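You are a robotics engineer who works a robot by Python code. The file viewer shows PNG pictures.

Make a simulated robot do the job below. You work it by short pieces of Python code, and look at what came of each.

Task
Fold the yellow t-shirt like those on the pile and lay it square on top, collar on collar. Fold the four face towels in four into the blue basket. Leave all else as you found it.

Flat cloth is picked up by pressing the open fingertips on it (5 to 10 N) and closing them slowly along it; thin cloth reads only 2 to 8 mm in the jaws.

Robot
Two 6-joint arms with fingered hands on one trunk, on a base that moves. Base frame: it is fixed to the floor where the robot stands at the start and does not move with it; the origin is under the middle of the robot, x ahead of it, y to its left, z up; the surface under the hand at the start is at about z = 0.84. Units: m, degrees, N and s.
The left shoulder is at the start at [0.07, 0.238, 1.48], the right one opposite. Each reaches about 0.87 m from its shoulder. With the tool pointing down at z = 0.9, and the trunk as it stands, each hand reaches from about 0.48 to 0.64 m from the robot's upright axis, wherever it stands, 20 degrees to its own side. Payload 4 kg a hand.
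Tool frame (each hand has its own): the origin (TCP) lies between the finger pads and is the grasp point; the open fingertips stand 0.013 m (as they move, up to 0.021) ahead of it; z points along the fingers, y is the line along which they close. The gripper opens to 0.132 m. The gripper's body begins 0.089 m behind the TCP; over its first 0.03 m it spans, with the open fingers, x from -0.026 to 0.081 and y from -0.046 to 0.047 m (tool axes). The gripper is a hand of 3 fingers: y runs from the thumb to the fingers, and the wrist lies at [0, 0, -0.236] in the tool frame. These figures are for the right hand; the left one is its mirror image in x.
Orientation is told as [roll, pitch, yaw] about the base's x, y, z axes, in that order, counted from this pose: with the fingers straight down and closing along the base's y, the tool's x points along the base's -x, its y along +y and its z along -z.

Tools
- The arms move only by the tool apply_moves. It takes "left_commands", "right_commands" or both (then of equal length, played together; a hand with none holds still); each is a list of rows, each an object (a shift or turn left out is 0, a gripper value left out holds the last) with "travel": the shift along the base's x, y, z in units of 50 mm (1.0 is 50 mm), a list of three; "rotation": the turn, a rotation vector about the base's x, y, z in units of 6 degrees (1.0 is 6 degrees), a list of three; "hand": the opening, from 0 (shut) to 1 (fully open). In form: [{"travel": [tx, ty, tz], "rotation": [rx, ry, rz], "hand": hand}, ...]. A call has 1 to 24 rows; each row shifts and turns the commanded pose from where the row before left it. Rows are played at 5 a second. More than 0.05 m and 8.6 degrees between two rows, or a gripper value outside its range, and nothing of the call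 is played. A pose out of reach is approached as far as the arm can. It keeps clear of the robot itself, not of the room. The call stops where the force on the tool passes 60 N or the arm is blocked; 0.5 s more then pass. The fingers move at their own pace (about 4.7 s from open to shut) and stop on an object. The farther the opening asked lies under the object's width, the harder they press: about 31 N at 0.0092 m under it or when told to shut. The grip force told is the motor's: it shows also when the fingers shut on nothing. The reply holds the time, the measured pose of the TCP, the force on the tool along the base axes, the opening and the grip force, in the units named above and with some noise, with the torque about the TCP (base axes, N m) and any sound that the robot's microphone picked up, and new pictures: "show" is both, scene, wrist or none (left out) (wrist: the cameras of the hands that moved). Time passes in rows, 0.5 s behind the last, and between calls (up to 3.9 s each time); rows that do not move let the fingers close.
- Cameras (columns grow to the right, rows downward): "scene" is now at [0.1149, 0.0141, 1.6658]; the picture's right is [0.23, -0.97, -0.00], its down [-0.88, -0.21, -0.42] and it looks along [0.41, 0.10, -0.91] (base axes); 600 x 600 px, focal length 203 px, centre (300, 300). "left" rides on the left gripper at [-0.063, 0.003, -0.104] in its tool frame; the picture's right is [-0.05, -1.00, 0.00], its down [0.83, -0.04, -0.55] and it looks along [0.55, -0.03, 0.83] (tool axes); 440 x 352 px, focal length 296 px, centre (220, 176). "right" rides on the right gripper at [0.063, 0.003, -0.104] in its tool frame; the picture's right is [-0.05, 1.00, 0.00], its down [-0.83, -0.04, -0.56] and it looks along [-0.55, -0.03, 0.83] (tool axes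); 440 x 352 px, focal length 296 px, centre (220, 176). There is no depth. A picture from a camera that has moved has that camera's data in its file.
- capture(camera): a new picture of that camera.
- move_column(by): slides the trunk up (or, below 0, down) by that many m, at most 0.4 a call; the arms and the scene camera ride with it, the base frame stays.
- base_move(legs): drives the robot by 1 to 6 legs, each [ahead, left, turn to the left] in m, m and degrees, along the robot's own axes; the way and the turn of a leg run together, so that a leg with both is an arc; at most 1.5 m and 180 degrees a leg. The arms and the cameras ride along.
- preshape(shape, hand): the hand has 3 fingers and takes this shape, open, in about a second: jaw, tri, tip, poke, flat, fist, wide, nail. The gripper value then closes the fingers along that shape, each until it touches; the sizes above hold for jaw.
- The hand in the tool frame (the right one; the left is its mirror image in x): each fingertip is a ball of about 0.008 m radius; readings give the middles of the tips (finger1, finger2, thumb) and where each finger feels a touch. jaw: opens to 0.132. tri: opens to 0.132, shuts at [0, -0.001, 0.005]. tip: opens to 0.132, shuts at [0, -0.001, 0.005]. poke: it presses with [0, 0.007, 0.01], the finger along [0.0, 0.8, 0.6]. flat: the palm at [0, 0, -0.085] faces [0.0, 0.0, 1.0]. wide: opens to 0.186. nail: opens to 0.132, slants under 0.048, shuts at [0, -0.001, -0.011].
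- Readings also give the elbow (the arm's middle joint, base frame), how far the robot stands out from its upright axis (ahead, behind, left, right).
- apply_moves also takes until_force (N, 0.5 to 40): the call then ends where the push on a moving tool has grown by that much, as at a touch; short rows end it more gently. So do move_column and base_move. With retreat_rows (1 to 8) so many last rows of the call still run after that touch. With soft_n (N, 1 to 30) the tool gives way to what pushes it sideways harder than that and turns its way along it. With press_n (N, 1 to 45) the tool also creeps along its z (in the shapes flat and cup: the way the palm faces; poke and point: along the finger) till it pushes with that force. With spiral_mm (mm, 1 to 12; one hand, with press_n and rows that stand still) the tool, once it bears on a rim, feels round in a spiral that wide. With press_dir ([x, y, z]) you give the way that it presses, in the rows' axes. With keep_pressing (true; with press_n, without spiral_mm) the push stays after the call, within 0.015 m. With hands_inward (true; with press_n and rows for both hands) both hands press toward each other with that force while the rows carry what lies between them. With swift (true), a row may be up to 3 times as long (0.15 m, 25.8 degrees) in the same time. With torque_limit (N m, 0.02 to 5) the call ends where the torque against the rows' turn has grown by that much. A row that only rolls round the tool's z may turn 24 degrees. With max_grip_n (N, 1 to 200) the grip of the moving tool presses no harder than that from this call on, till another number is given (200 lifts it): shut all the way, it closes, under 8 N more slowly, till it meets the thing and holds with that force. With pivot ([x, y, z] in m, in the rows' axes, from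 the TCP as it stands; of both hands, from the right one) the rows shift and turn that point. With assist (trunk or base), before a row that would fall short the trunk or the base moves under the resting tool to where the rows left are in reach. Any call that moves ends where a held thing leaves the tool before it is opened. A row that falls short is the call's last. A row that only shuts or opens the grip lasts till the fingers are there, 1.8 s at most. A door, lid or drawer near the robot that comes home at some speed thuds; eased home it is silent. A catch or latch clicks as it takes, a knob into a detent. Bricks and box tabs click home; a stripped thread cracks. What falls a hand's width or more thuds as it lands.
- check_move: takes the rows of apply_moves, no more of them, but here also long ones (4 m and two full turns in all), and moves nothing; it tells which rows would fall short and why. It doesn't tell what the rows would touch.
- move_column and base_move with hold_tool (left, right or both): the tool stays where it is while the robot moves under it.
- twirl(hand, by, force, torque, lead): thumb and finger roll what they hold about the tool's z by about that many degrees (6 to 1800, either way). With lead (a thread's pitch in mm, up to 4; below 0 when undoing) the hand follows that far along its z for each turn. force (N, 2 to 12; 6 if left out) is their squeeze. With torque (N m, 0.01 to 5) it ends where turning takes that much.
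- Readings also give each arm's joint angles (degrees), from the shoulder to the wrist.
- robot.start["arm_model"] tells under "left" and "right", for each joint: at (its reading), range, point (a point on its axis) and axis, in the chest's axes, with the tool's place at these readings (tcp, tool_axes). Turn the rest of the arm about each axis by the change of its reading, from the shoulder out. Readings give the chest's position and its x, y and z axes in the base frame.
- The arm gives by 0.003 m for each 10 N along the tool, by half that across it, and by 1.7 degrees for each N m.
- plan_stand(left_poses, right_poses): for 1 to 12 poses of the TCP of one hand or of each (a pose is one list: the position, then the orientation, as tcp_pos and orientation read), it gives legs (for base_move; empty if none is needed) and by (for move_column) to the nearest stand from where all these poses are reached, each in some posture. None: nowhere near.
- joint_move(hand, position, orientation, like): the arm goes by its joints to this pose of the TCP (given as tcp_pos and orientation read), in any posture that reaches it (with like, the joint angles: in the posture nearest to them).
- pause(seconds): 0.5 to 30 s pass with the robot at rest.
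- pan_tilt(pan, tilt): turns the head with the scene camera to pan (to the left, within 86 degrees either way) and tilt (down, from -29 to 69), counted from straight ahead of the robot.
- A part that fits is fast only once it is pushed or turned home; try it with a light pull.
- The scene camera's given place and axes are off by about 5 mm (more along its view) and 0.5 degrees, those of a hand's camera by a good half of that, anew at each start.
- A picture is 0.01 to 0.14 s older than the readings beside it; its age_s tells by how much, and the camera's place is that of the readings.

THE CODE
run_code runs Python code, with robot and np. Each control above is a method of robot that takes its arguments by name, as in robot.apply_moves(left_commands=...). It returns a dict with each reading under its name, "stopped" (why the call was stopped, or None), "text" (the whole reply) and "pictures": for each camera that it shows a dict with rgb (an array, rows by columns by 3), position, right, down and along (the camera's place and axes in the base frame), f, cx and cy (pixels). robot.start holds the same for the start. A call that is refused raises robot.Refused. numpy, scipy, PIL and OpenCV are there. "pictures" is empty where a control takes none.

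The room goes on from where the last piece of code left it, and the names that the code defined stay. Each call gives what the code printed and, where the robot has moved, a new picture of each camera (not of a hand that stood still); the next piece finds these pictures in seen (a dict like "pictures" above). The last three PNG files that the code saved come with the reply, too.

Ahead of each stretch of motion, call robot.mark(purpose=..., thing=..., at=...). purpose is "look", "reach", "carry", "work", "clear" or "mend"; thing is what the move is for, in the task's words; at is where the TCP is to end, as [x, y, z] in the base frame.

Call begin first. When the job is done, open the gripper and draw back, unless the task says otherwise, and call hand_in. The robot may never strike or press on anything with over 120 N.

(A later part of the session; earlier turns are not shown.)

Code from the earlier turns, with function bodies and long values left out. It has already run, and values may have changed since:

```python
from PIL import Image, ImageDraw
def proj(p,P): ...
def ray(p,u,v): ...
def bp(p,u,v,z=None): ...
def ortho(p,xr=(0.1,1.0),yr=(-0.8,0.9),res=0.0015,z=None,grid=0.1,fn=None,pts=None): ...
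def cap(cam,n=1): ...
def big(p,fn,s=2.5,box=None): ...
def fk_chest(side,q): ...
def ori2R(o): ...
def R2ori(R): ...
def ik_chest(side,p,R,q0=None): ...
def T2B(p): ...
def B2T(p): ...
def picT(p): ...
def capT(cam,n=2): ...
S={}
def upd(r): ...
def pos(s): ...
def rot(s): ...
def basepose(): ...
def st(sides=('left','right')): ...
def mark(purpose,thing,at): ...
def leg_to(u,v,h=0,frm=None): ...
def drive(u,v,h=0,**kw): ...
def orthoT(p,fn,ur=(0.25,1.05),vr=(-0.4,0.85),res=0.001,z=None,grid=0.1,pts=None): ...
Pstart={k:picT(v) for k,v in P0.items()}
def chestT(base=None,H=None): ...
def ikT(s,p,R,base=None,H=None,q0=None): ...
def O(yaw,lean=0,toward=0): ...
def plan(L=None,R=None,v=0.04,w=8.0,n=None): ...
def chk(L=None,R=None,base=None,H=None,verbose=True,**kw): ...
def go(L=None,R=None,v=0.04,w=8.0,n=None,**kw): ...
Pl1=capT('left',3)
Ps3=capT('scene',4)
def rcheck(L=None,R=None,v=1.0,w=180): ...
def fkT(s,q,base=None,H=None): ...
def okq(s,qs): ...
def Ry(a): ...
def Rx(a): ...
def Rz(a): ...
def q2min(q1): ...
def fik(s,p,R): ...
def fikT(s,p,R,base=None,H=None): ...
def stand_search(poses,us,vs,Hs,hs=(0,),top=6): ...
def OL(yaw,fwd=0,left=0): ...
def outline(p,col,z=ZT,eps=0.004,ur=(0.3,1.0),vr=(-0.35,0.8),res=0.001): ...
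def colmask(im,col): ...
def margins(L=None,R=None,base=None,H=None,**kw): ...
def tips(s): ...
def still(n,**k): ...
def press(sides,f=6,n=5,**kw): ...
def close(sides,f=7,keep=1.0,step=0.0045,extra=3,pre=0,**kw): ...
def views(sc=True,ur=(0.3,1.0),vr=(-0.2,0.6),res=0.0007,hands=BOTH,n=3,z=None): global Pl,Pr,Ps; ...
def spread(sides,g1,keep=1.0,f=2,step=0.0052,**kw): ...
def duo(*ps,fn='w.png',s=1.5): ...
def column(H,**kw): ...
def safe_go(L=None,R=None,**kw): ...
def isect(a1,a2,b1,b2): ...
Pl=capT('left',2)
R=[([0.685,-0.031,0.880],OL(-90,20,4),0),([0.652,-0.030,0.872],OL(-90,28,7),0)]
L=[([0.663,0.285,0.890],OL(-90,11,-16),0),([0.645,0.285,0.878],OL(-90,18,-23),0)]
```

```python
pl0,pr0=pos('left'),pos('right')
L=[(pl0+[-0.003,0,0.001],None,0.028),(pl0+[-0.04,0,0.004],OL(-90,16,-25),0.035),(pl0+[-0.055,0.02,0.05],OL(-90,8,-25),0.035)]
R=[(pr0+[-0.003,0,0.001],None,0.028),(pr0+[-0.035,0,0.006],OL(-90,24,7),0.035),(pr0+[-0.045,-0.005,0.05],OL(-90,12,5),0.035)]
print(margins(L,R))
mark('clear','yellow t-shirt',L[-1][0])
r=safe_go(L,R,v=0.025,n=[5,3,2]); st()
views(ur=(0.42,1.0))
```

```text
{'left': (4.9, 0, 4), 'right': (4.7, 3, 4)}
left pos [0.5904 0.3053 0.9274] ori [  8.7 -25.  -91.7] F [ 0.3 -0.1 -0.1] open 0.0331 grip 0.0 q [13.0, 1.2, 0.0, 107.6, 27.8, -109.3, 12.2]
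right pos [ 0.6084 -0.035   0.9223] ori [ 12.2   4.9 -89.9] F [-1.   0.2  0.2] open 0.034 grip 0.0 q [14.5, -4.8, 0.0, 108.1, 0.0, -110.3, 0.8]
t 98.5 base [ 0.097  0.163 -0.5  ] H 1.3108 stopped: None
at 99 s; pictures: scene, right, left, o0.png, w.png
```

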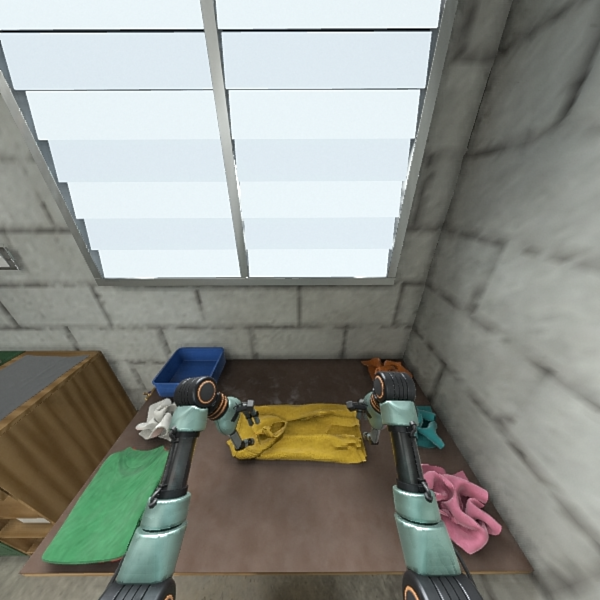

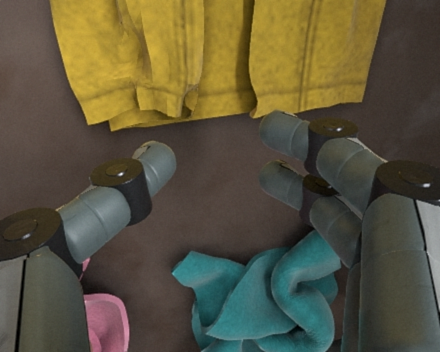

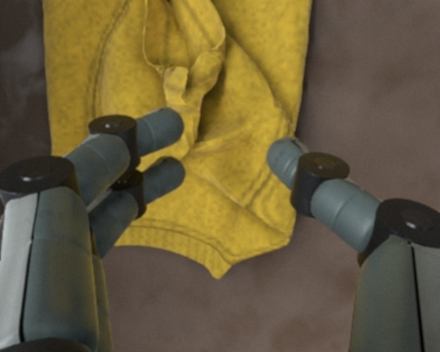

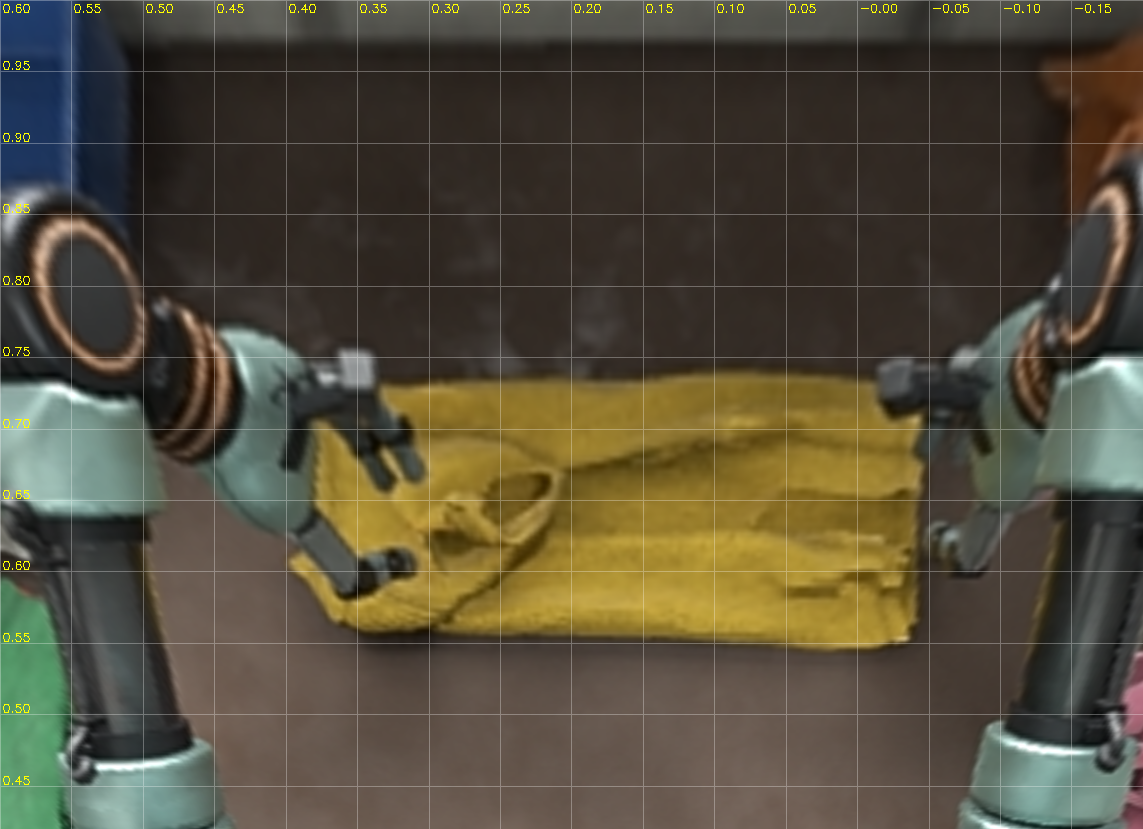

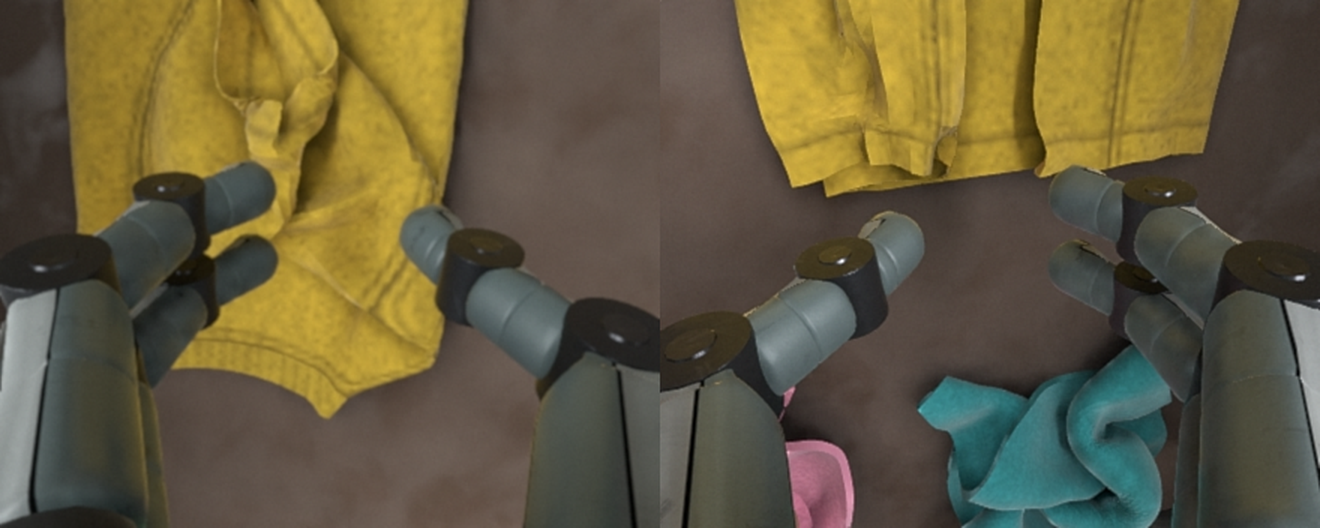

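```python
def tri(obs):
    A=np.zeros((3,3)); b=np.zeros(3)
    for p_,uv in obs:
        d=ray(p_,*uv); d/=np.linalg.norm(d); M=np.eye(3)-np.outer(d,d); A+=M; b+=M@p_['position']
    X=np.linalg.solve(A,b)
    return X.round(4),[round(float(np.linalg.norm(proj(p_,X)[0]-uv)),1) for p_,uv in obs]
Ps=capT('scene',8); Pl=capT('left',4)
def pair(pa,pb,fn,z,ur,vr,res=0.0004,grid=0.02):
    ims=[]
    for p_ in (pa,pb):
        ortho(p_,xr=ur,yr=vr,res=res,z=z,grid=grid,fn='t.png'); ims.append(np.array(Image.open('t.png')))
    import os; os.remove('t.png')
    Image.fromarray(np.hstack(ims)).save(fn)
pair(Ps,Pl,'p0.png',0.855,(0.52,0.76),(0.17,0.42))
pair(Ps,Pl,'p1.png',0.87,(0.52,0.76),(0.17,0.42))
pair(Ps,Pr,'p2.png',0.85,(0.52,0.76),(-0.08,0.17))
```

```text
at 99 s; pictures: p0.png, p1.png, p2.png
```

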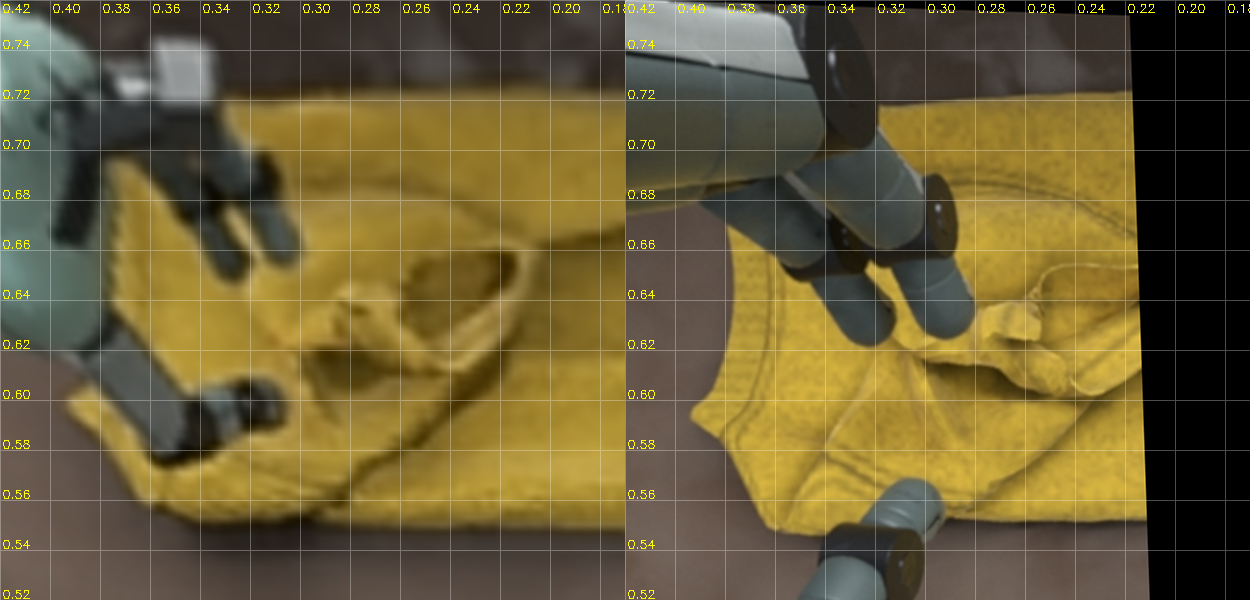

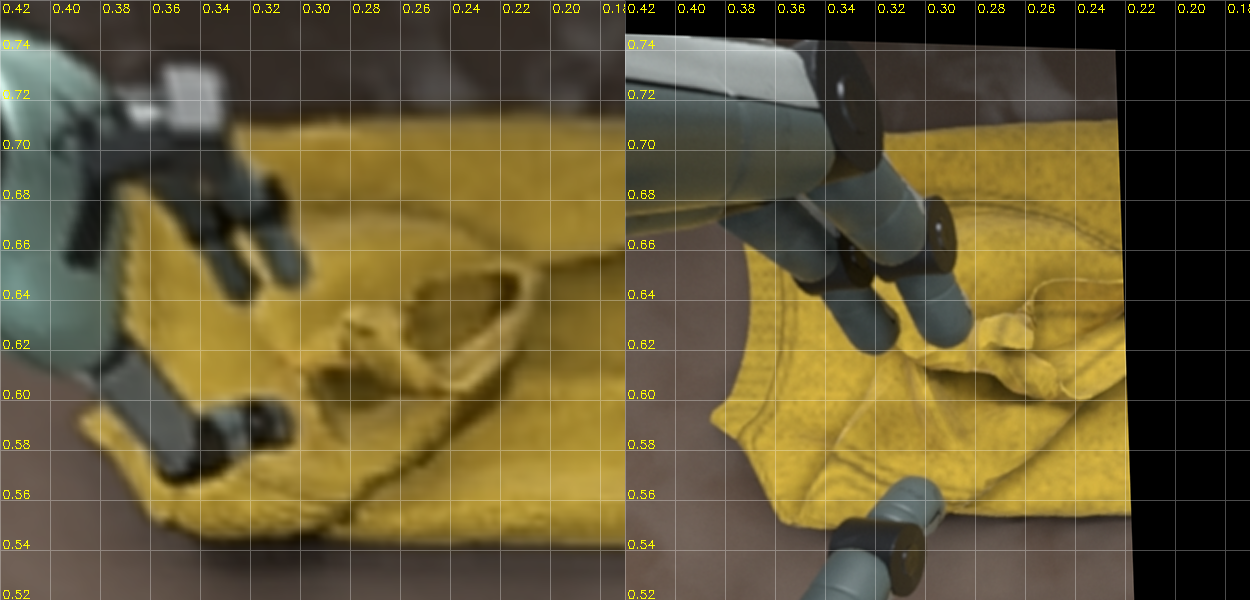

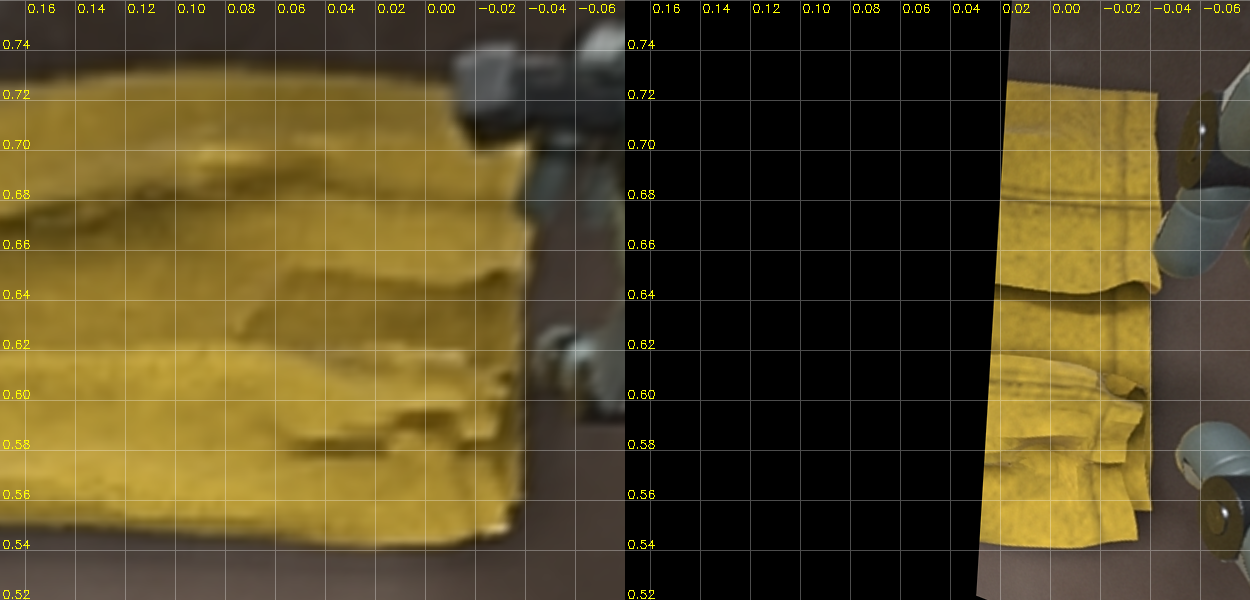

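```python
mark('work','yellow t-shirt',[0.58,0.275,0.87])
L=[([0.626,0.283,0.905],OL(-90,4,-21),0.04),([0.626,0.277,0.874],OL(-90,4,-21),0.04)]
R=[([0.625,-0.024,0.905],OL(-90,4,2),0.06),([0.632,-0.018,0.88],OL(-90,2,1),0.06)]
print(margins(L,R))
r=safe_go(L,R,v=0.02); st()
pa=capT('left',1)
r=close(['left'],f=0,keep=0,step=0.0055,extra=2); st(['left'])
pb=capT('left',1); duo(pa,pb)
```

```text
{'left': (3.2, 2, 3), 'right': (1.9, 2, 3)}
left pos [0.6263 0.2768 0.8735] ori [  4.1 -21.  -91. ] F [0.2 0.1 0.4] open 0.0377 grip 0.0 q [19.2, -6.2, 0.0, 89.9, 15.4, -103.9, 6.2]
right pos [ 0.632  -0.0182  0.88  ] ori [  1.8   1.  -90.1] F [-0.3  0.1 -0.1] open 0.0596 grip 0.0 q [23.0, -8.6, 0.0, 88.2, -7.4, -109.3, 0.5]
t 100.1 base [ 0.097  0.163 -0.5  ] H 1.3108 stopped: None
left pos [0.6261 0.2769 0.8736] ori [  4.1 -21.  -91. ] F [ 0.2 -0.   0.1] open 0.0069 grip 31.3 q [19.2, -6.2, 0.0, 89.9, 15.4, -103.9, 6.2]
t 102.3 base [ 0.097  0.163 -0.5  ] H 1.3108 stopped: None
at 102 s; pictures: scene, right, left, w.png
```

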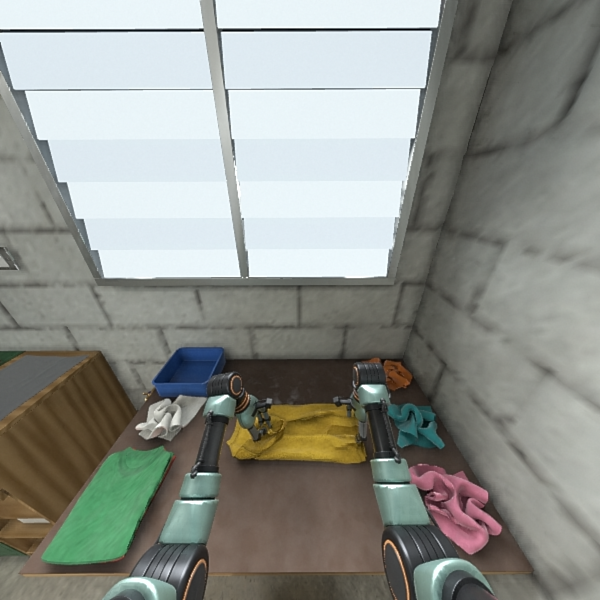

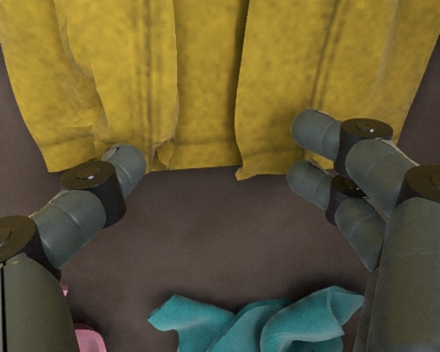

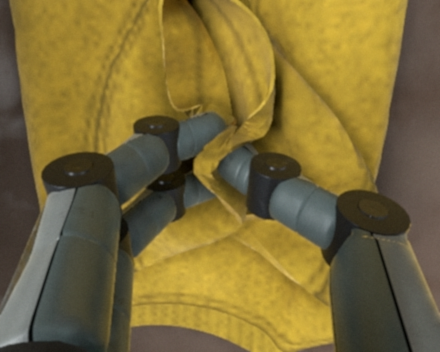

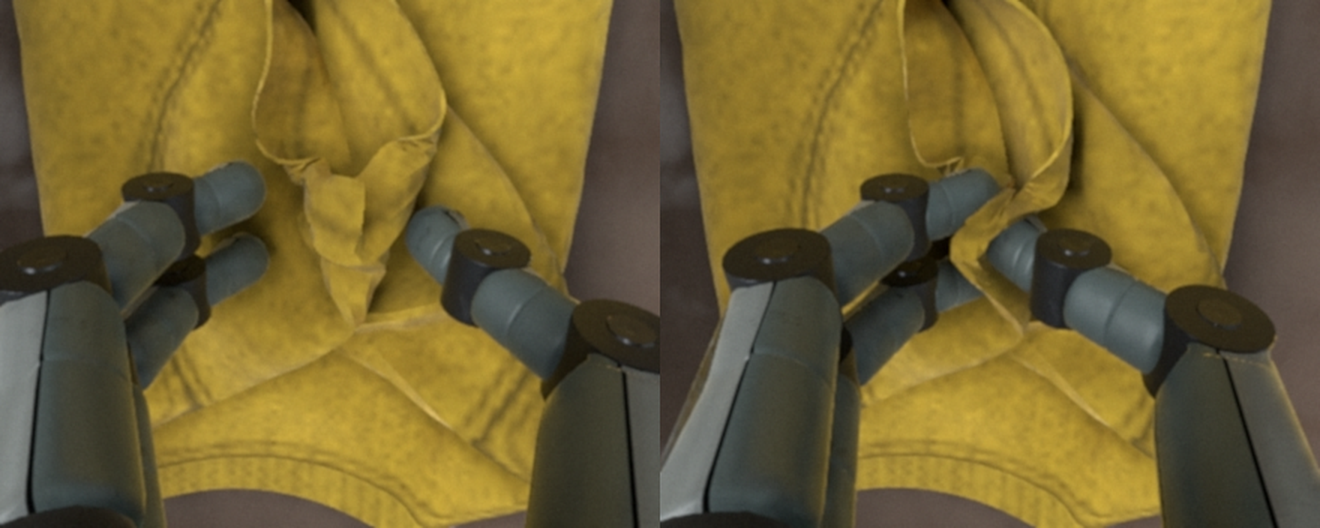

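```python
st()
mark('work','yellow t-shirt',[0.60,0.279,0.872])
L=[([0.602,0.279,0.873],OL(-90,18,-27),0)]
print(margins(L,None))
r=safe_go(L,None,v=0.01,w=5); st(['left'])
pa=capT('left',1)
pl0=pos('left')
L=[(pl0+[-0.003,0,0.001],None,0.028),(pl0+[-0.04,0,0.004],OL(-90,16,-29),0.04),(pl0+[-0.03,0.05,0.07],OL(-90,8,-20),0.05)]
mark('clear','yellow t-shirt',L[-1][0])
r=safe_go(L,None,v=0.028,n=[5,3,2]); st(['left'])
views(ur=(0.42,1.0)); duo(pa,Pl)
```

```text
left pos [0.6261 0.2769 0.8736] ori [  4.1 -21.  -91. ] F [ 0.2 -0.   0.1] open 0.0069 grip 31.3 q [19.2, -6.2, 0.0, 89.9, 15.4, -103.9, 6.2]
right pos [ 0.6319 -0.0182  0.8801] ori [  1.9   1.  -90. ] F [-0.3  0.2  0. ] open 0.0596 grip 0.0 q [23.0, -8.6, 0.0, 88.3, -7.3, -109.3, 0.5]
t 102.3 base [ 0.097  0.163 -0.5  ] H 1.3108 stopped: None
{'left': (4.4, 0, 2)}
left pos [0.6018 0.2794 0.8736] ori [ 19.5 -26.6 -94.8] F [ 0.5 -0.3 -0.2] open 0.0064 grip 31.2 q [4.7, -3.2, 0.0, 105.3, 23.5, -90.7, 4.2]
t 103.6 base [ 0.097  0.163 -0.5  ] H 1.3108 stopped: None
left pos [0.5718 0.3296 0.9432] ori [  8.4 -19.8 -91.3] F [ 0.3 -0.5  0.3] open 0.0499 grip 0.0 q [12.0, 2.4, 0.0, 114.0, 24.6, -115.1, 12.7]
t 107.2 base [ 0.097  0.163 -0.5  ] H 1.3108 stopped: None
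at 107 s; pictures: scene, left, o0.png, w.png
```

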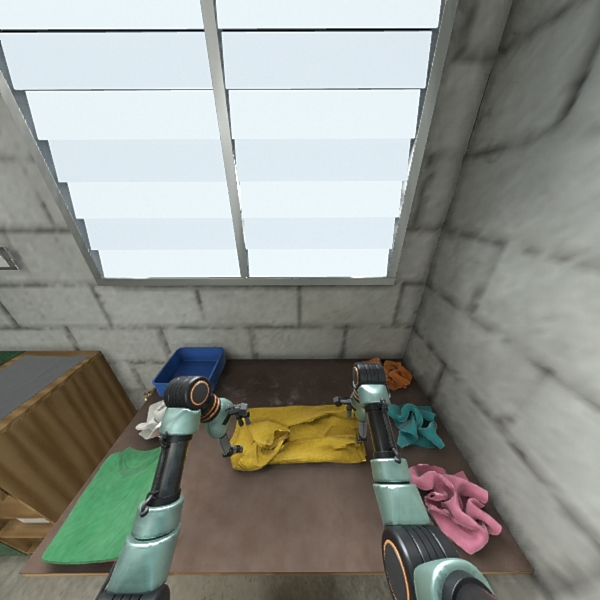

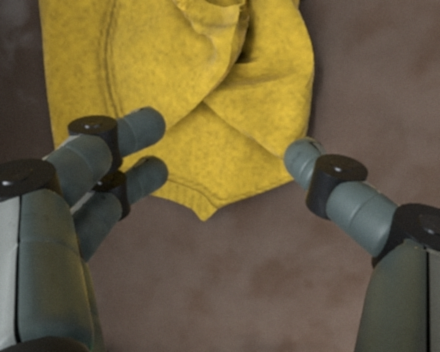

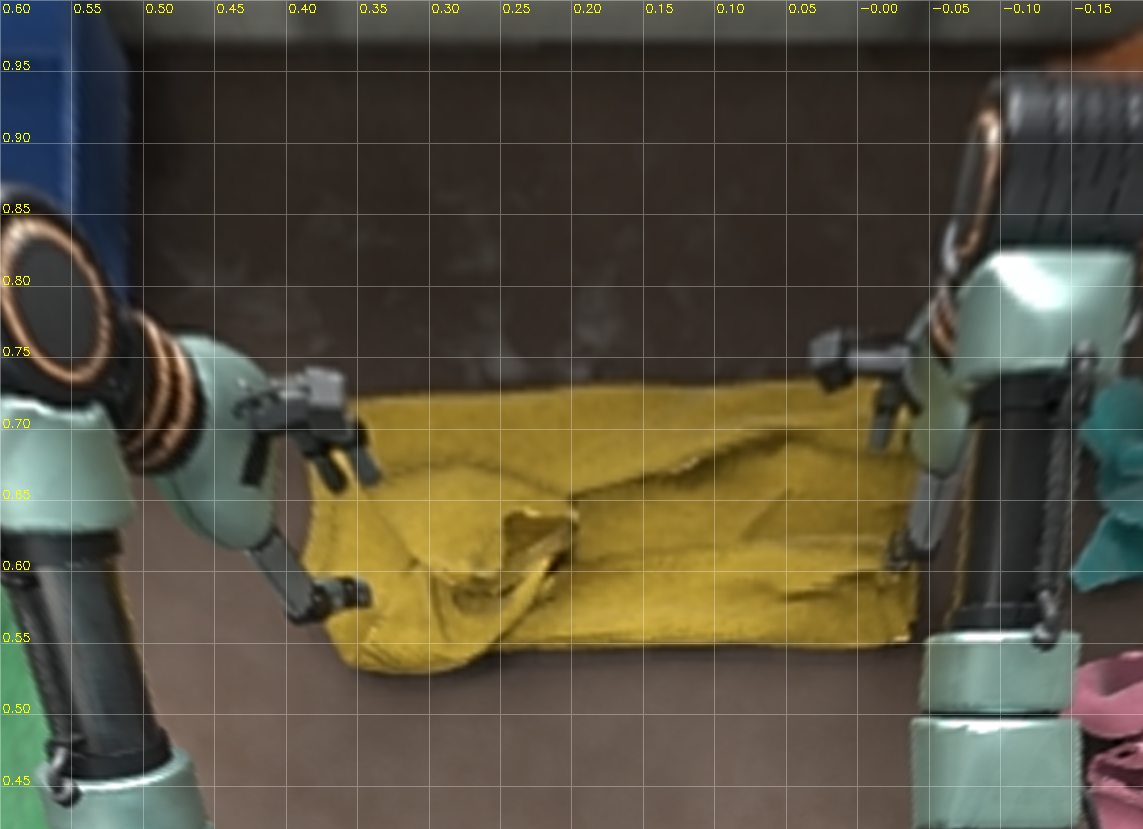

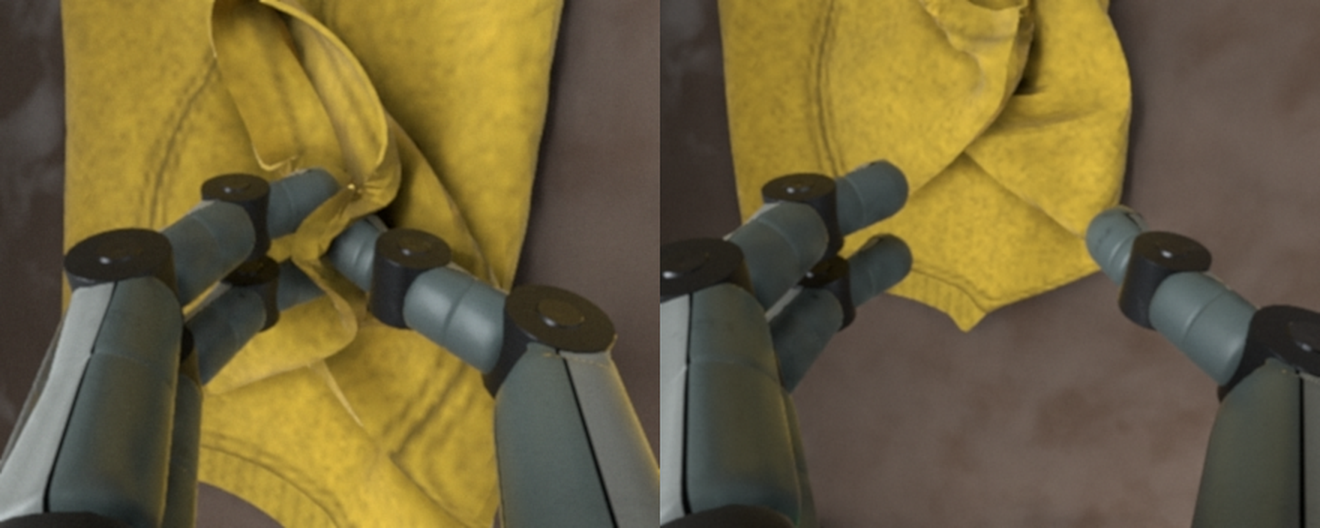

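```python
print([bp(Pstart['left'],*uv,0).round(2).tolist() for uv in [(121,267),(126,297),(72,229),(71,265),(80,295)]])
print([bp(Pl1,*uv,0).round(2).tolist() for uv in [(343,256),(362,243),(372,272)]])
print('cabinet',[bp(Ps3,*uv,0).round(2).tolist() for uv in [(82,553),(5,550)]])
ortho(Pl1,xr=(-1.0,1.0),yr=(0.0,2.5),res=0.003,z=0,grid=0.25,fn='o1.png')
ortho(Pstart['scene'],xr=(-0.6,1.2),yr=(0.0,2.5),res=0.003,z=0,grid=0.25,fn='o2.png')
mark('work','yellow t-shirt',[0.632,-0.018,0.858])
r=safe_go(None,[([0.632,-0.018,0.868],None,None)],v=0.012)
r=press(['right'],f=8,n=7); st(['right']); print(tips('right').round(4))
pa=capT('right',1)
r=close(['right'],f=8,keep=0,step=0.005,extra=2); st(['right']); print(S['right_fingertips'])
pb=capT('right',1); duo(pa,pb)
```

```text
[[-0.99, 0.49, 0.0], [-1.28, 0.42, 0.0], [-0.76, 0.78, 0.0], [-1.06, 0.77, 0.0], [-1.35, 0.7, 0.0]]
[[-0.5, 1.31, 0.0], [-0.55, 1.19, 0.0], [-0.74, 1.38, 0.0]]
cabinet [[0.53, 1.33, 0.0], [0.54, 1.76, 0.0]]
right pos [ 0.6319 -0.0178  0.858 ] ori [  1.7   1.  -90. ] F [-0.8 -1.   8. ] open 0.06 grip 0.1 q [22.4, -8.2, 0.0, 85.0, -6.9, -105.6, 0.8]
t 110.2 base [ 0.097  0.163 -0.5  ] H 1.3108 stopped: None
[[ 0.6704 -0.0062  0.8536]
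 [ 0.6698 -0.029   0.8537]
 [ 0.5926 -0.0182  0.8524]]
right pos [ 0.6333 -0.0172  0.8552] ori [  2.2   1.  -90. ] F [1.7 1.2 7.9] open 0.0085 grip 30.8 q [22.0, -8.2, 0.0, 85.0, -6.9, -104.7, 0.8]
t 117.0 base [ 0.097  0.163 -0.5  ] H 1.3108 stopped: None
[[0.0118, 0.0096, 0.0026], [-0.0119, 0.01, 0.0026], [0.0001, -0.006, 0.0015]]
at 117 s; pictures: scene, right, o1.png, o2.png, w.png
```

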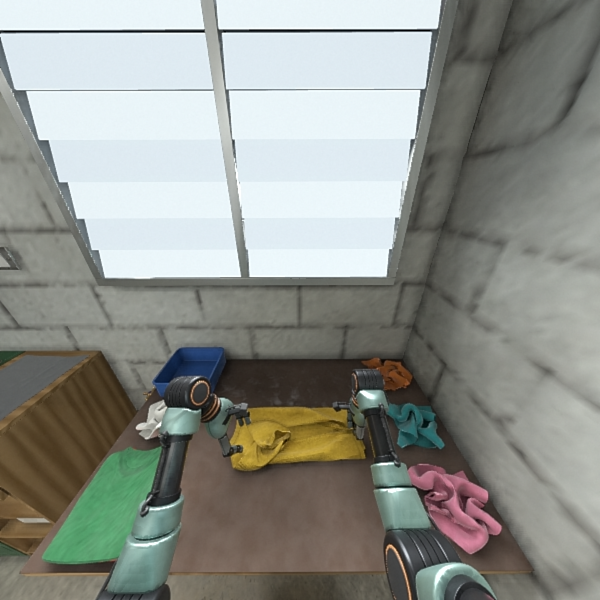

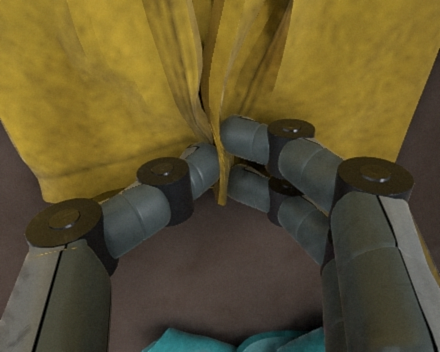

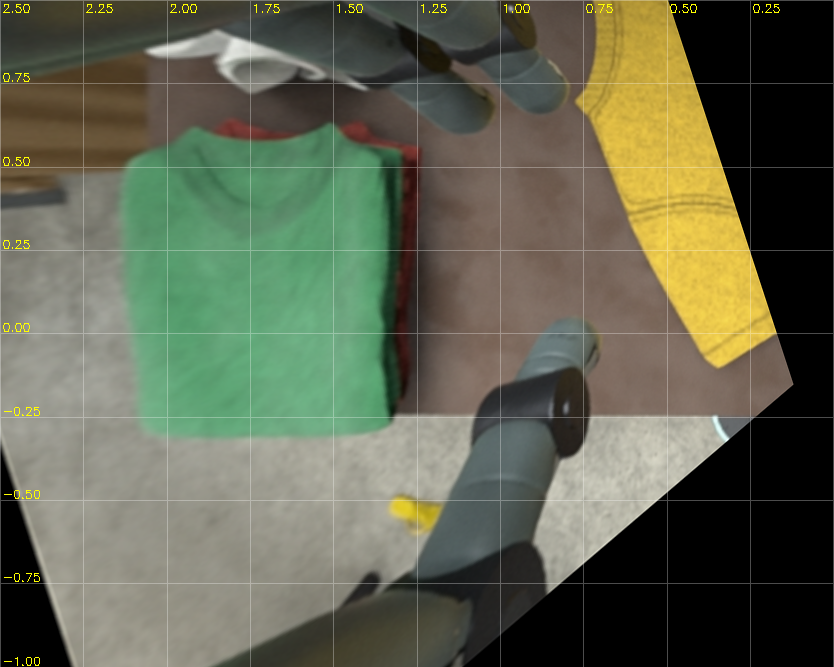

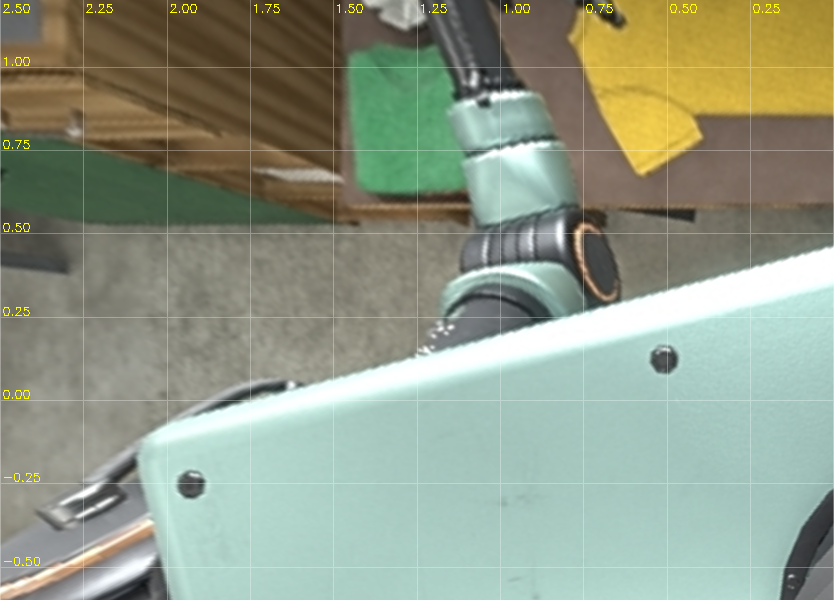

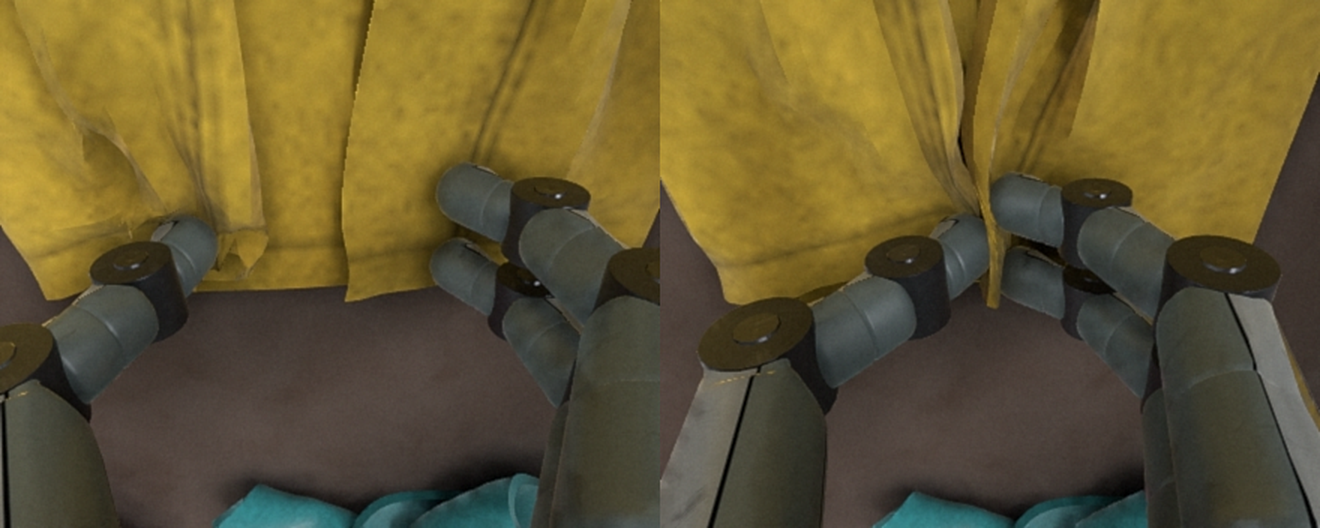

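```python
mark('work','yellow t-shirt',[0.633,0.28,0.91])
L=[([0.61,0.36,0.975],OL(-105,16,-14),0.05),([0.65,0.38,1.0],OL(-120,22,-8),0.05)]
R=[([0.634,-0.008,0.895],OL(-90,2,1),0),([0.636,0.018,0.938],OL(-90,6,6),0)]
print(margins(L,R))
r=safe_go(L,R,v=0.022); st()
pa=capT('right',1); pb=capT('scene',2)
if not r['stopped']:
    r=drive(0.097,0.39,0); st()
views(ur=(0.42,1.0),vr=(-0.05,0.6),res=0.0006); duo(pa,Pr)
```

```text
{'left': (0.5, 0, 6), 'right': (-1.5, 5, 6)}
right hand would fall short: row 2 (row 2: the arm would meet the robot's body; short by 0.017 m and 2.0 degrees; the last pose is in reach with the trunk moved by 0.15 m; with assist the robot looks for a place from which the rows are in reach)
left fingertips at the last pose, as now bent (base frame): [[0.739, 0.172, 1.008], [0.756, 0.189, 1.01], [0.704, 0.225, 0.984]]
right fingertips at the last pose, as now bent (base frame): [[0.63, -0.134, 0.934], [0.626, -0.157, 0.932], [0.613, -0.142, 0.933]]
{'left': (0.5, 0, 6), 'right': (-1.5, 5, 6)}
Traceback (most recent call last):
  File "code46", line 6, in <module>
    r=safe_go(L,R,v=0.022); st()
  File "code31", line 9, in safe_go
    print(c['text']); print(margins(L,R)); raise RuntimeError('out of reach')
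                                           ^^^^^^^^^^^^^^^^^^^^^^^^^^^^^^^^^^
RuntimeError: out of reach
at 117 s; pictures: scene
```

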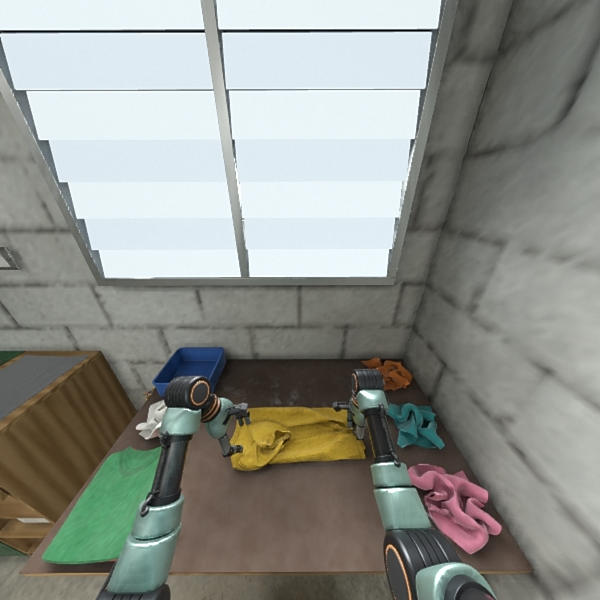

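```python
R=[([0.634,-0.010,0.89],OL(-90,2,2),0),([0.635,0.004,0.925],OL(-90,5,6),0)]
print(margins(L,R))
r=safe_go(L,R,v=0.022); st()
pa=capT('right',1)
if not r['stopped']:
    r=drive(0.097,0.39,-0.5); st()
views(ur=(0.42,1.0),vr=(-0.05,0.6),res=0.0006); duo(pa,Pr)
```

```text
{'left': (0.5, 0, 6), 'right': (1.1, 5, 6)}
left pos [0.6502 0.3796 0.9999] ori [  22.7    4.  -119.3] F [-0.  -0.2  0.2] open 0.0499 grip 0.1 q [21.2, 2.8, 0.0, 112.4, 11.1, -111.2, -24.3]
right pos [0.6339 0.0035 0.9214] ori [  4.8   6.2 -89.8] F [-0.3  0.1  0. ] open 0.008 grip 31.8 q [23.7, -9.5, 0.0, 94.7, -3.0, -113.4, 1.9]
t 118.7 base [ 0.097  0.163 -0.5  ] H 1.3108 stopped: None
left pos [0.6491 0.6049 0.9997] ori [  22.7    4.  -119.1] F [0.5 0.1 0. ] open 0.0499 grip 0.0 q [21.2, 2.9, 0.0, 112.3, 11.1, -111.1, -24.2]
right pos [0.6329 0.2289 0.9216] ori [  4.7   6.2 -89.7] F [-0.4 -0.3  0.1] open 0.008 grip 30.7 q [23.8, -9.6, 0.0, 94.6, -3.1, -113.4, 1.9]
t 121.3 base [ 0.093  0.387 -0.3  ] H 1.3108 stopped: None
at 123 s; pictures: scene, right, left, o0.png, w.png
```

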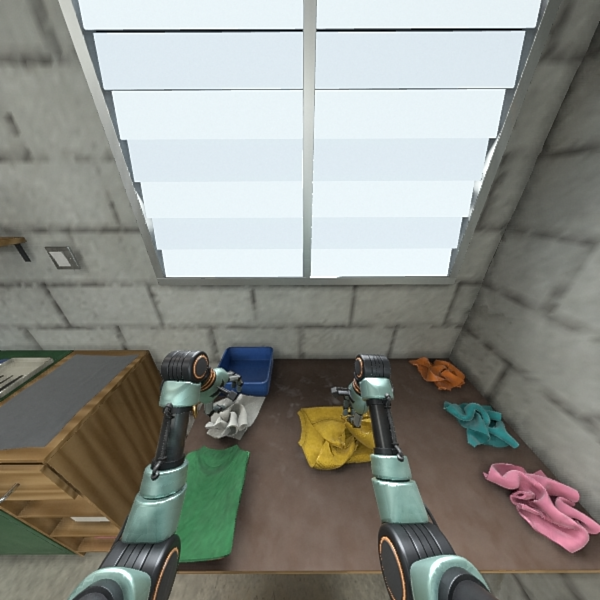

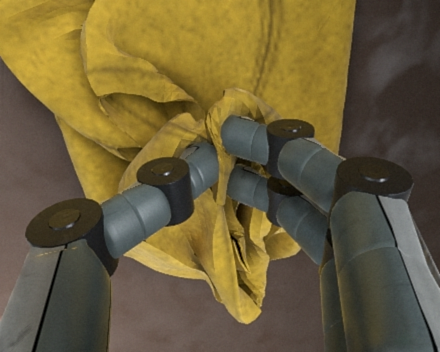

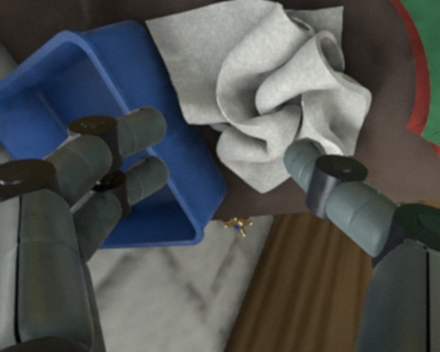

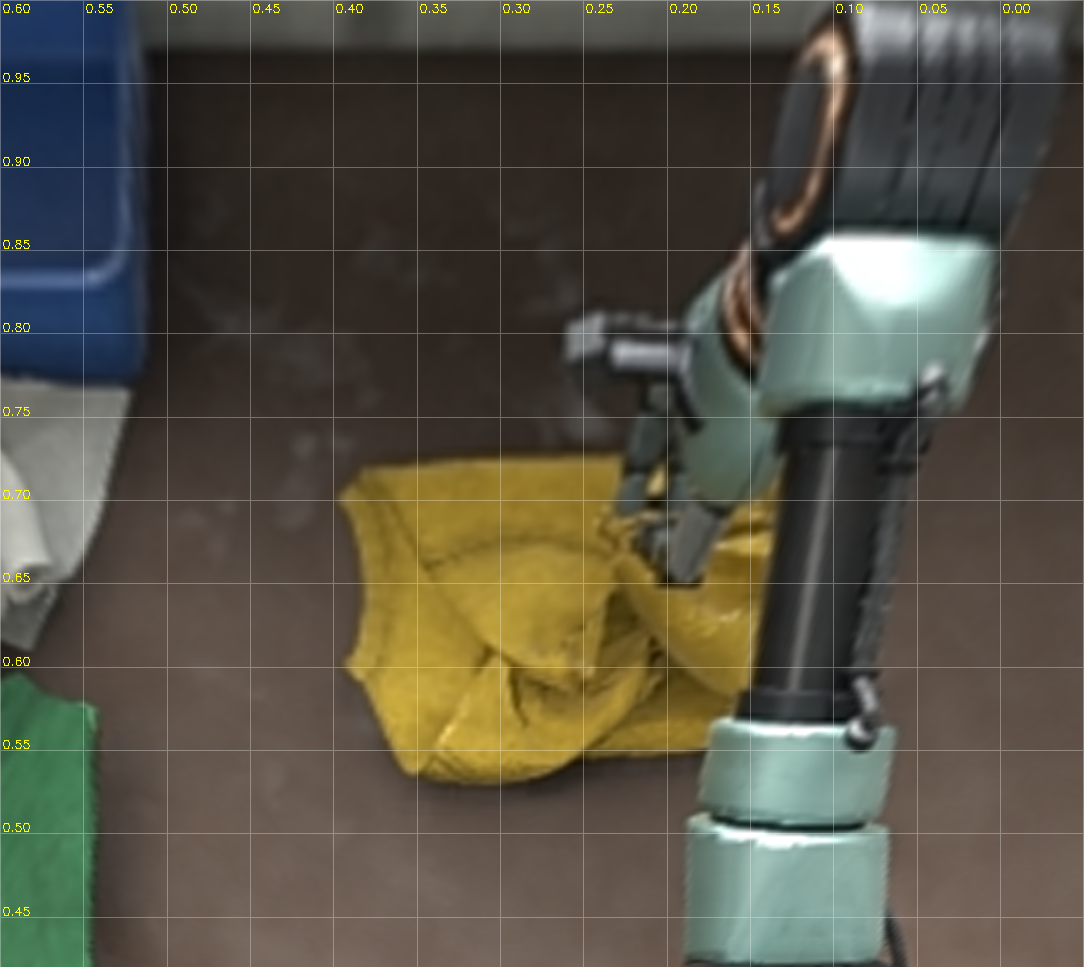

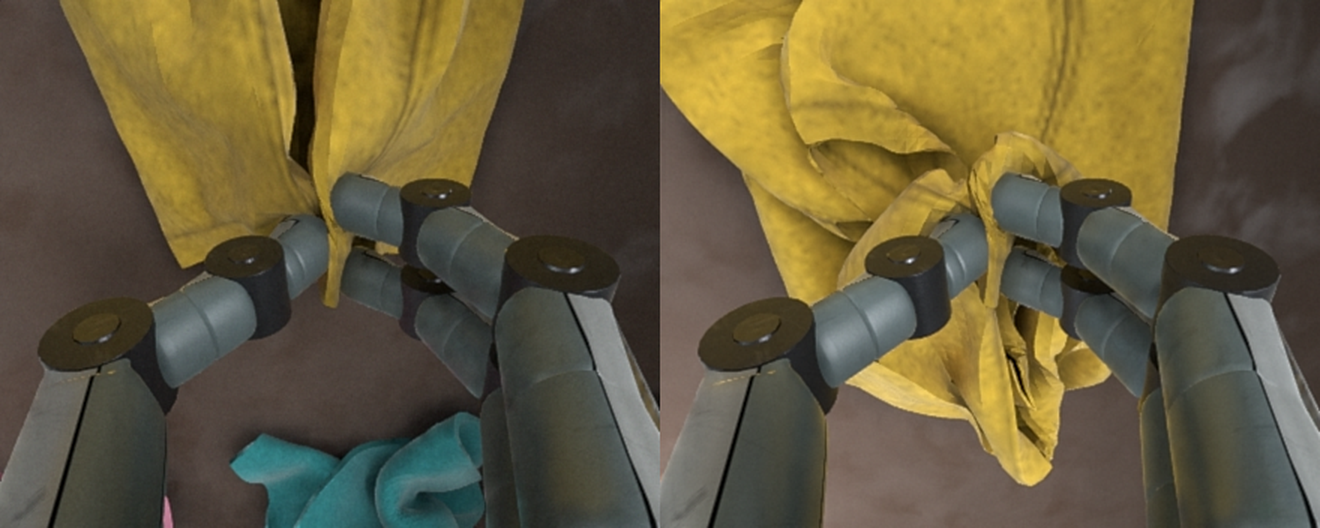

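```python
Pr=capT('right',4); Pwhite=Pl
big(Pr,'s1.png',2.8)
orthoT(Pr,'o1.png',ur=(0.5,0.78),vr=(0.0,0.33),res=0.0003,grid=0.02,z=0.855)
big(Ps,'s0.png',s=8,box=(290,380,420,480))
```

```text
at 123 s; pictures: s1.png, o1.png, s0.png
```

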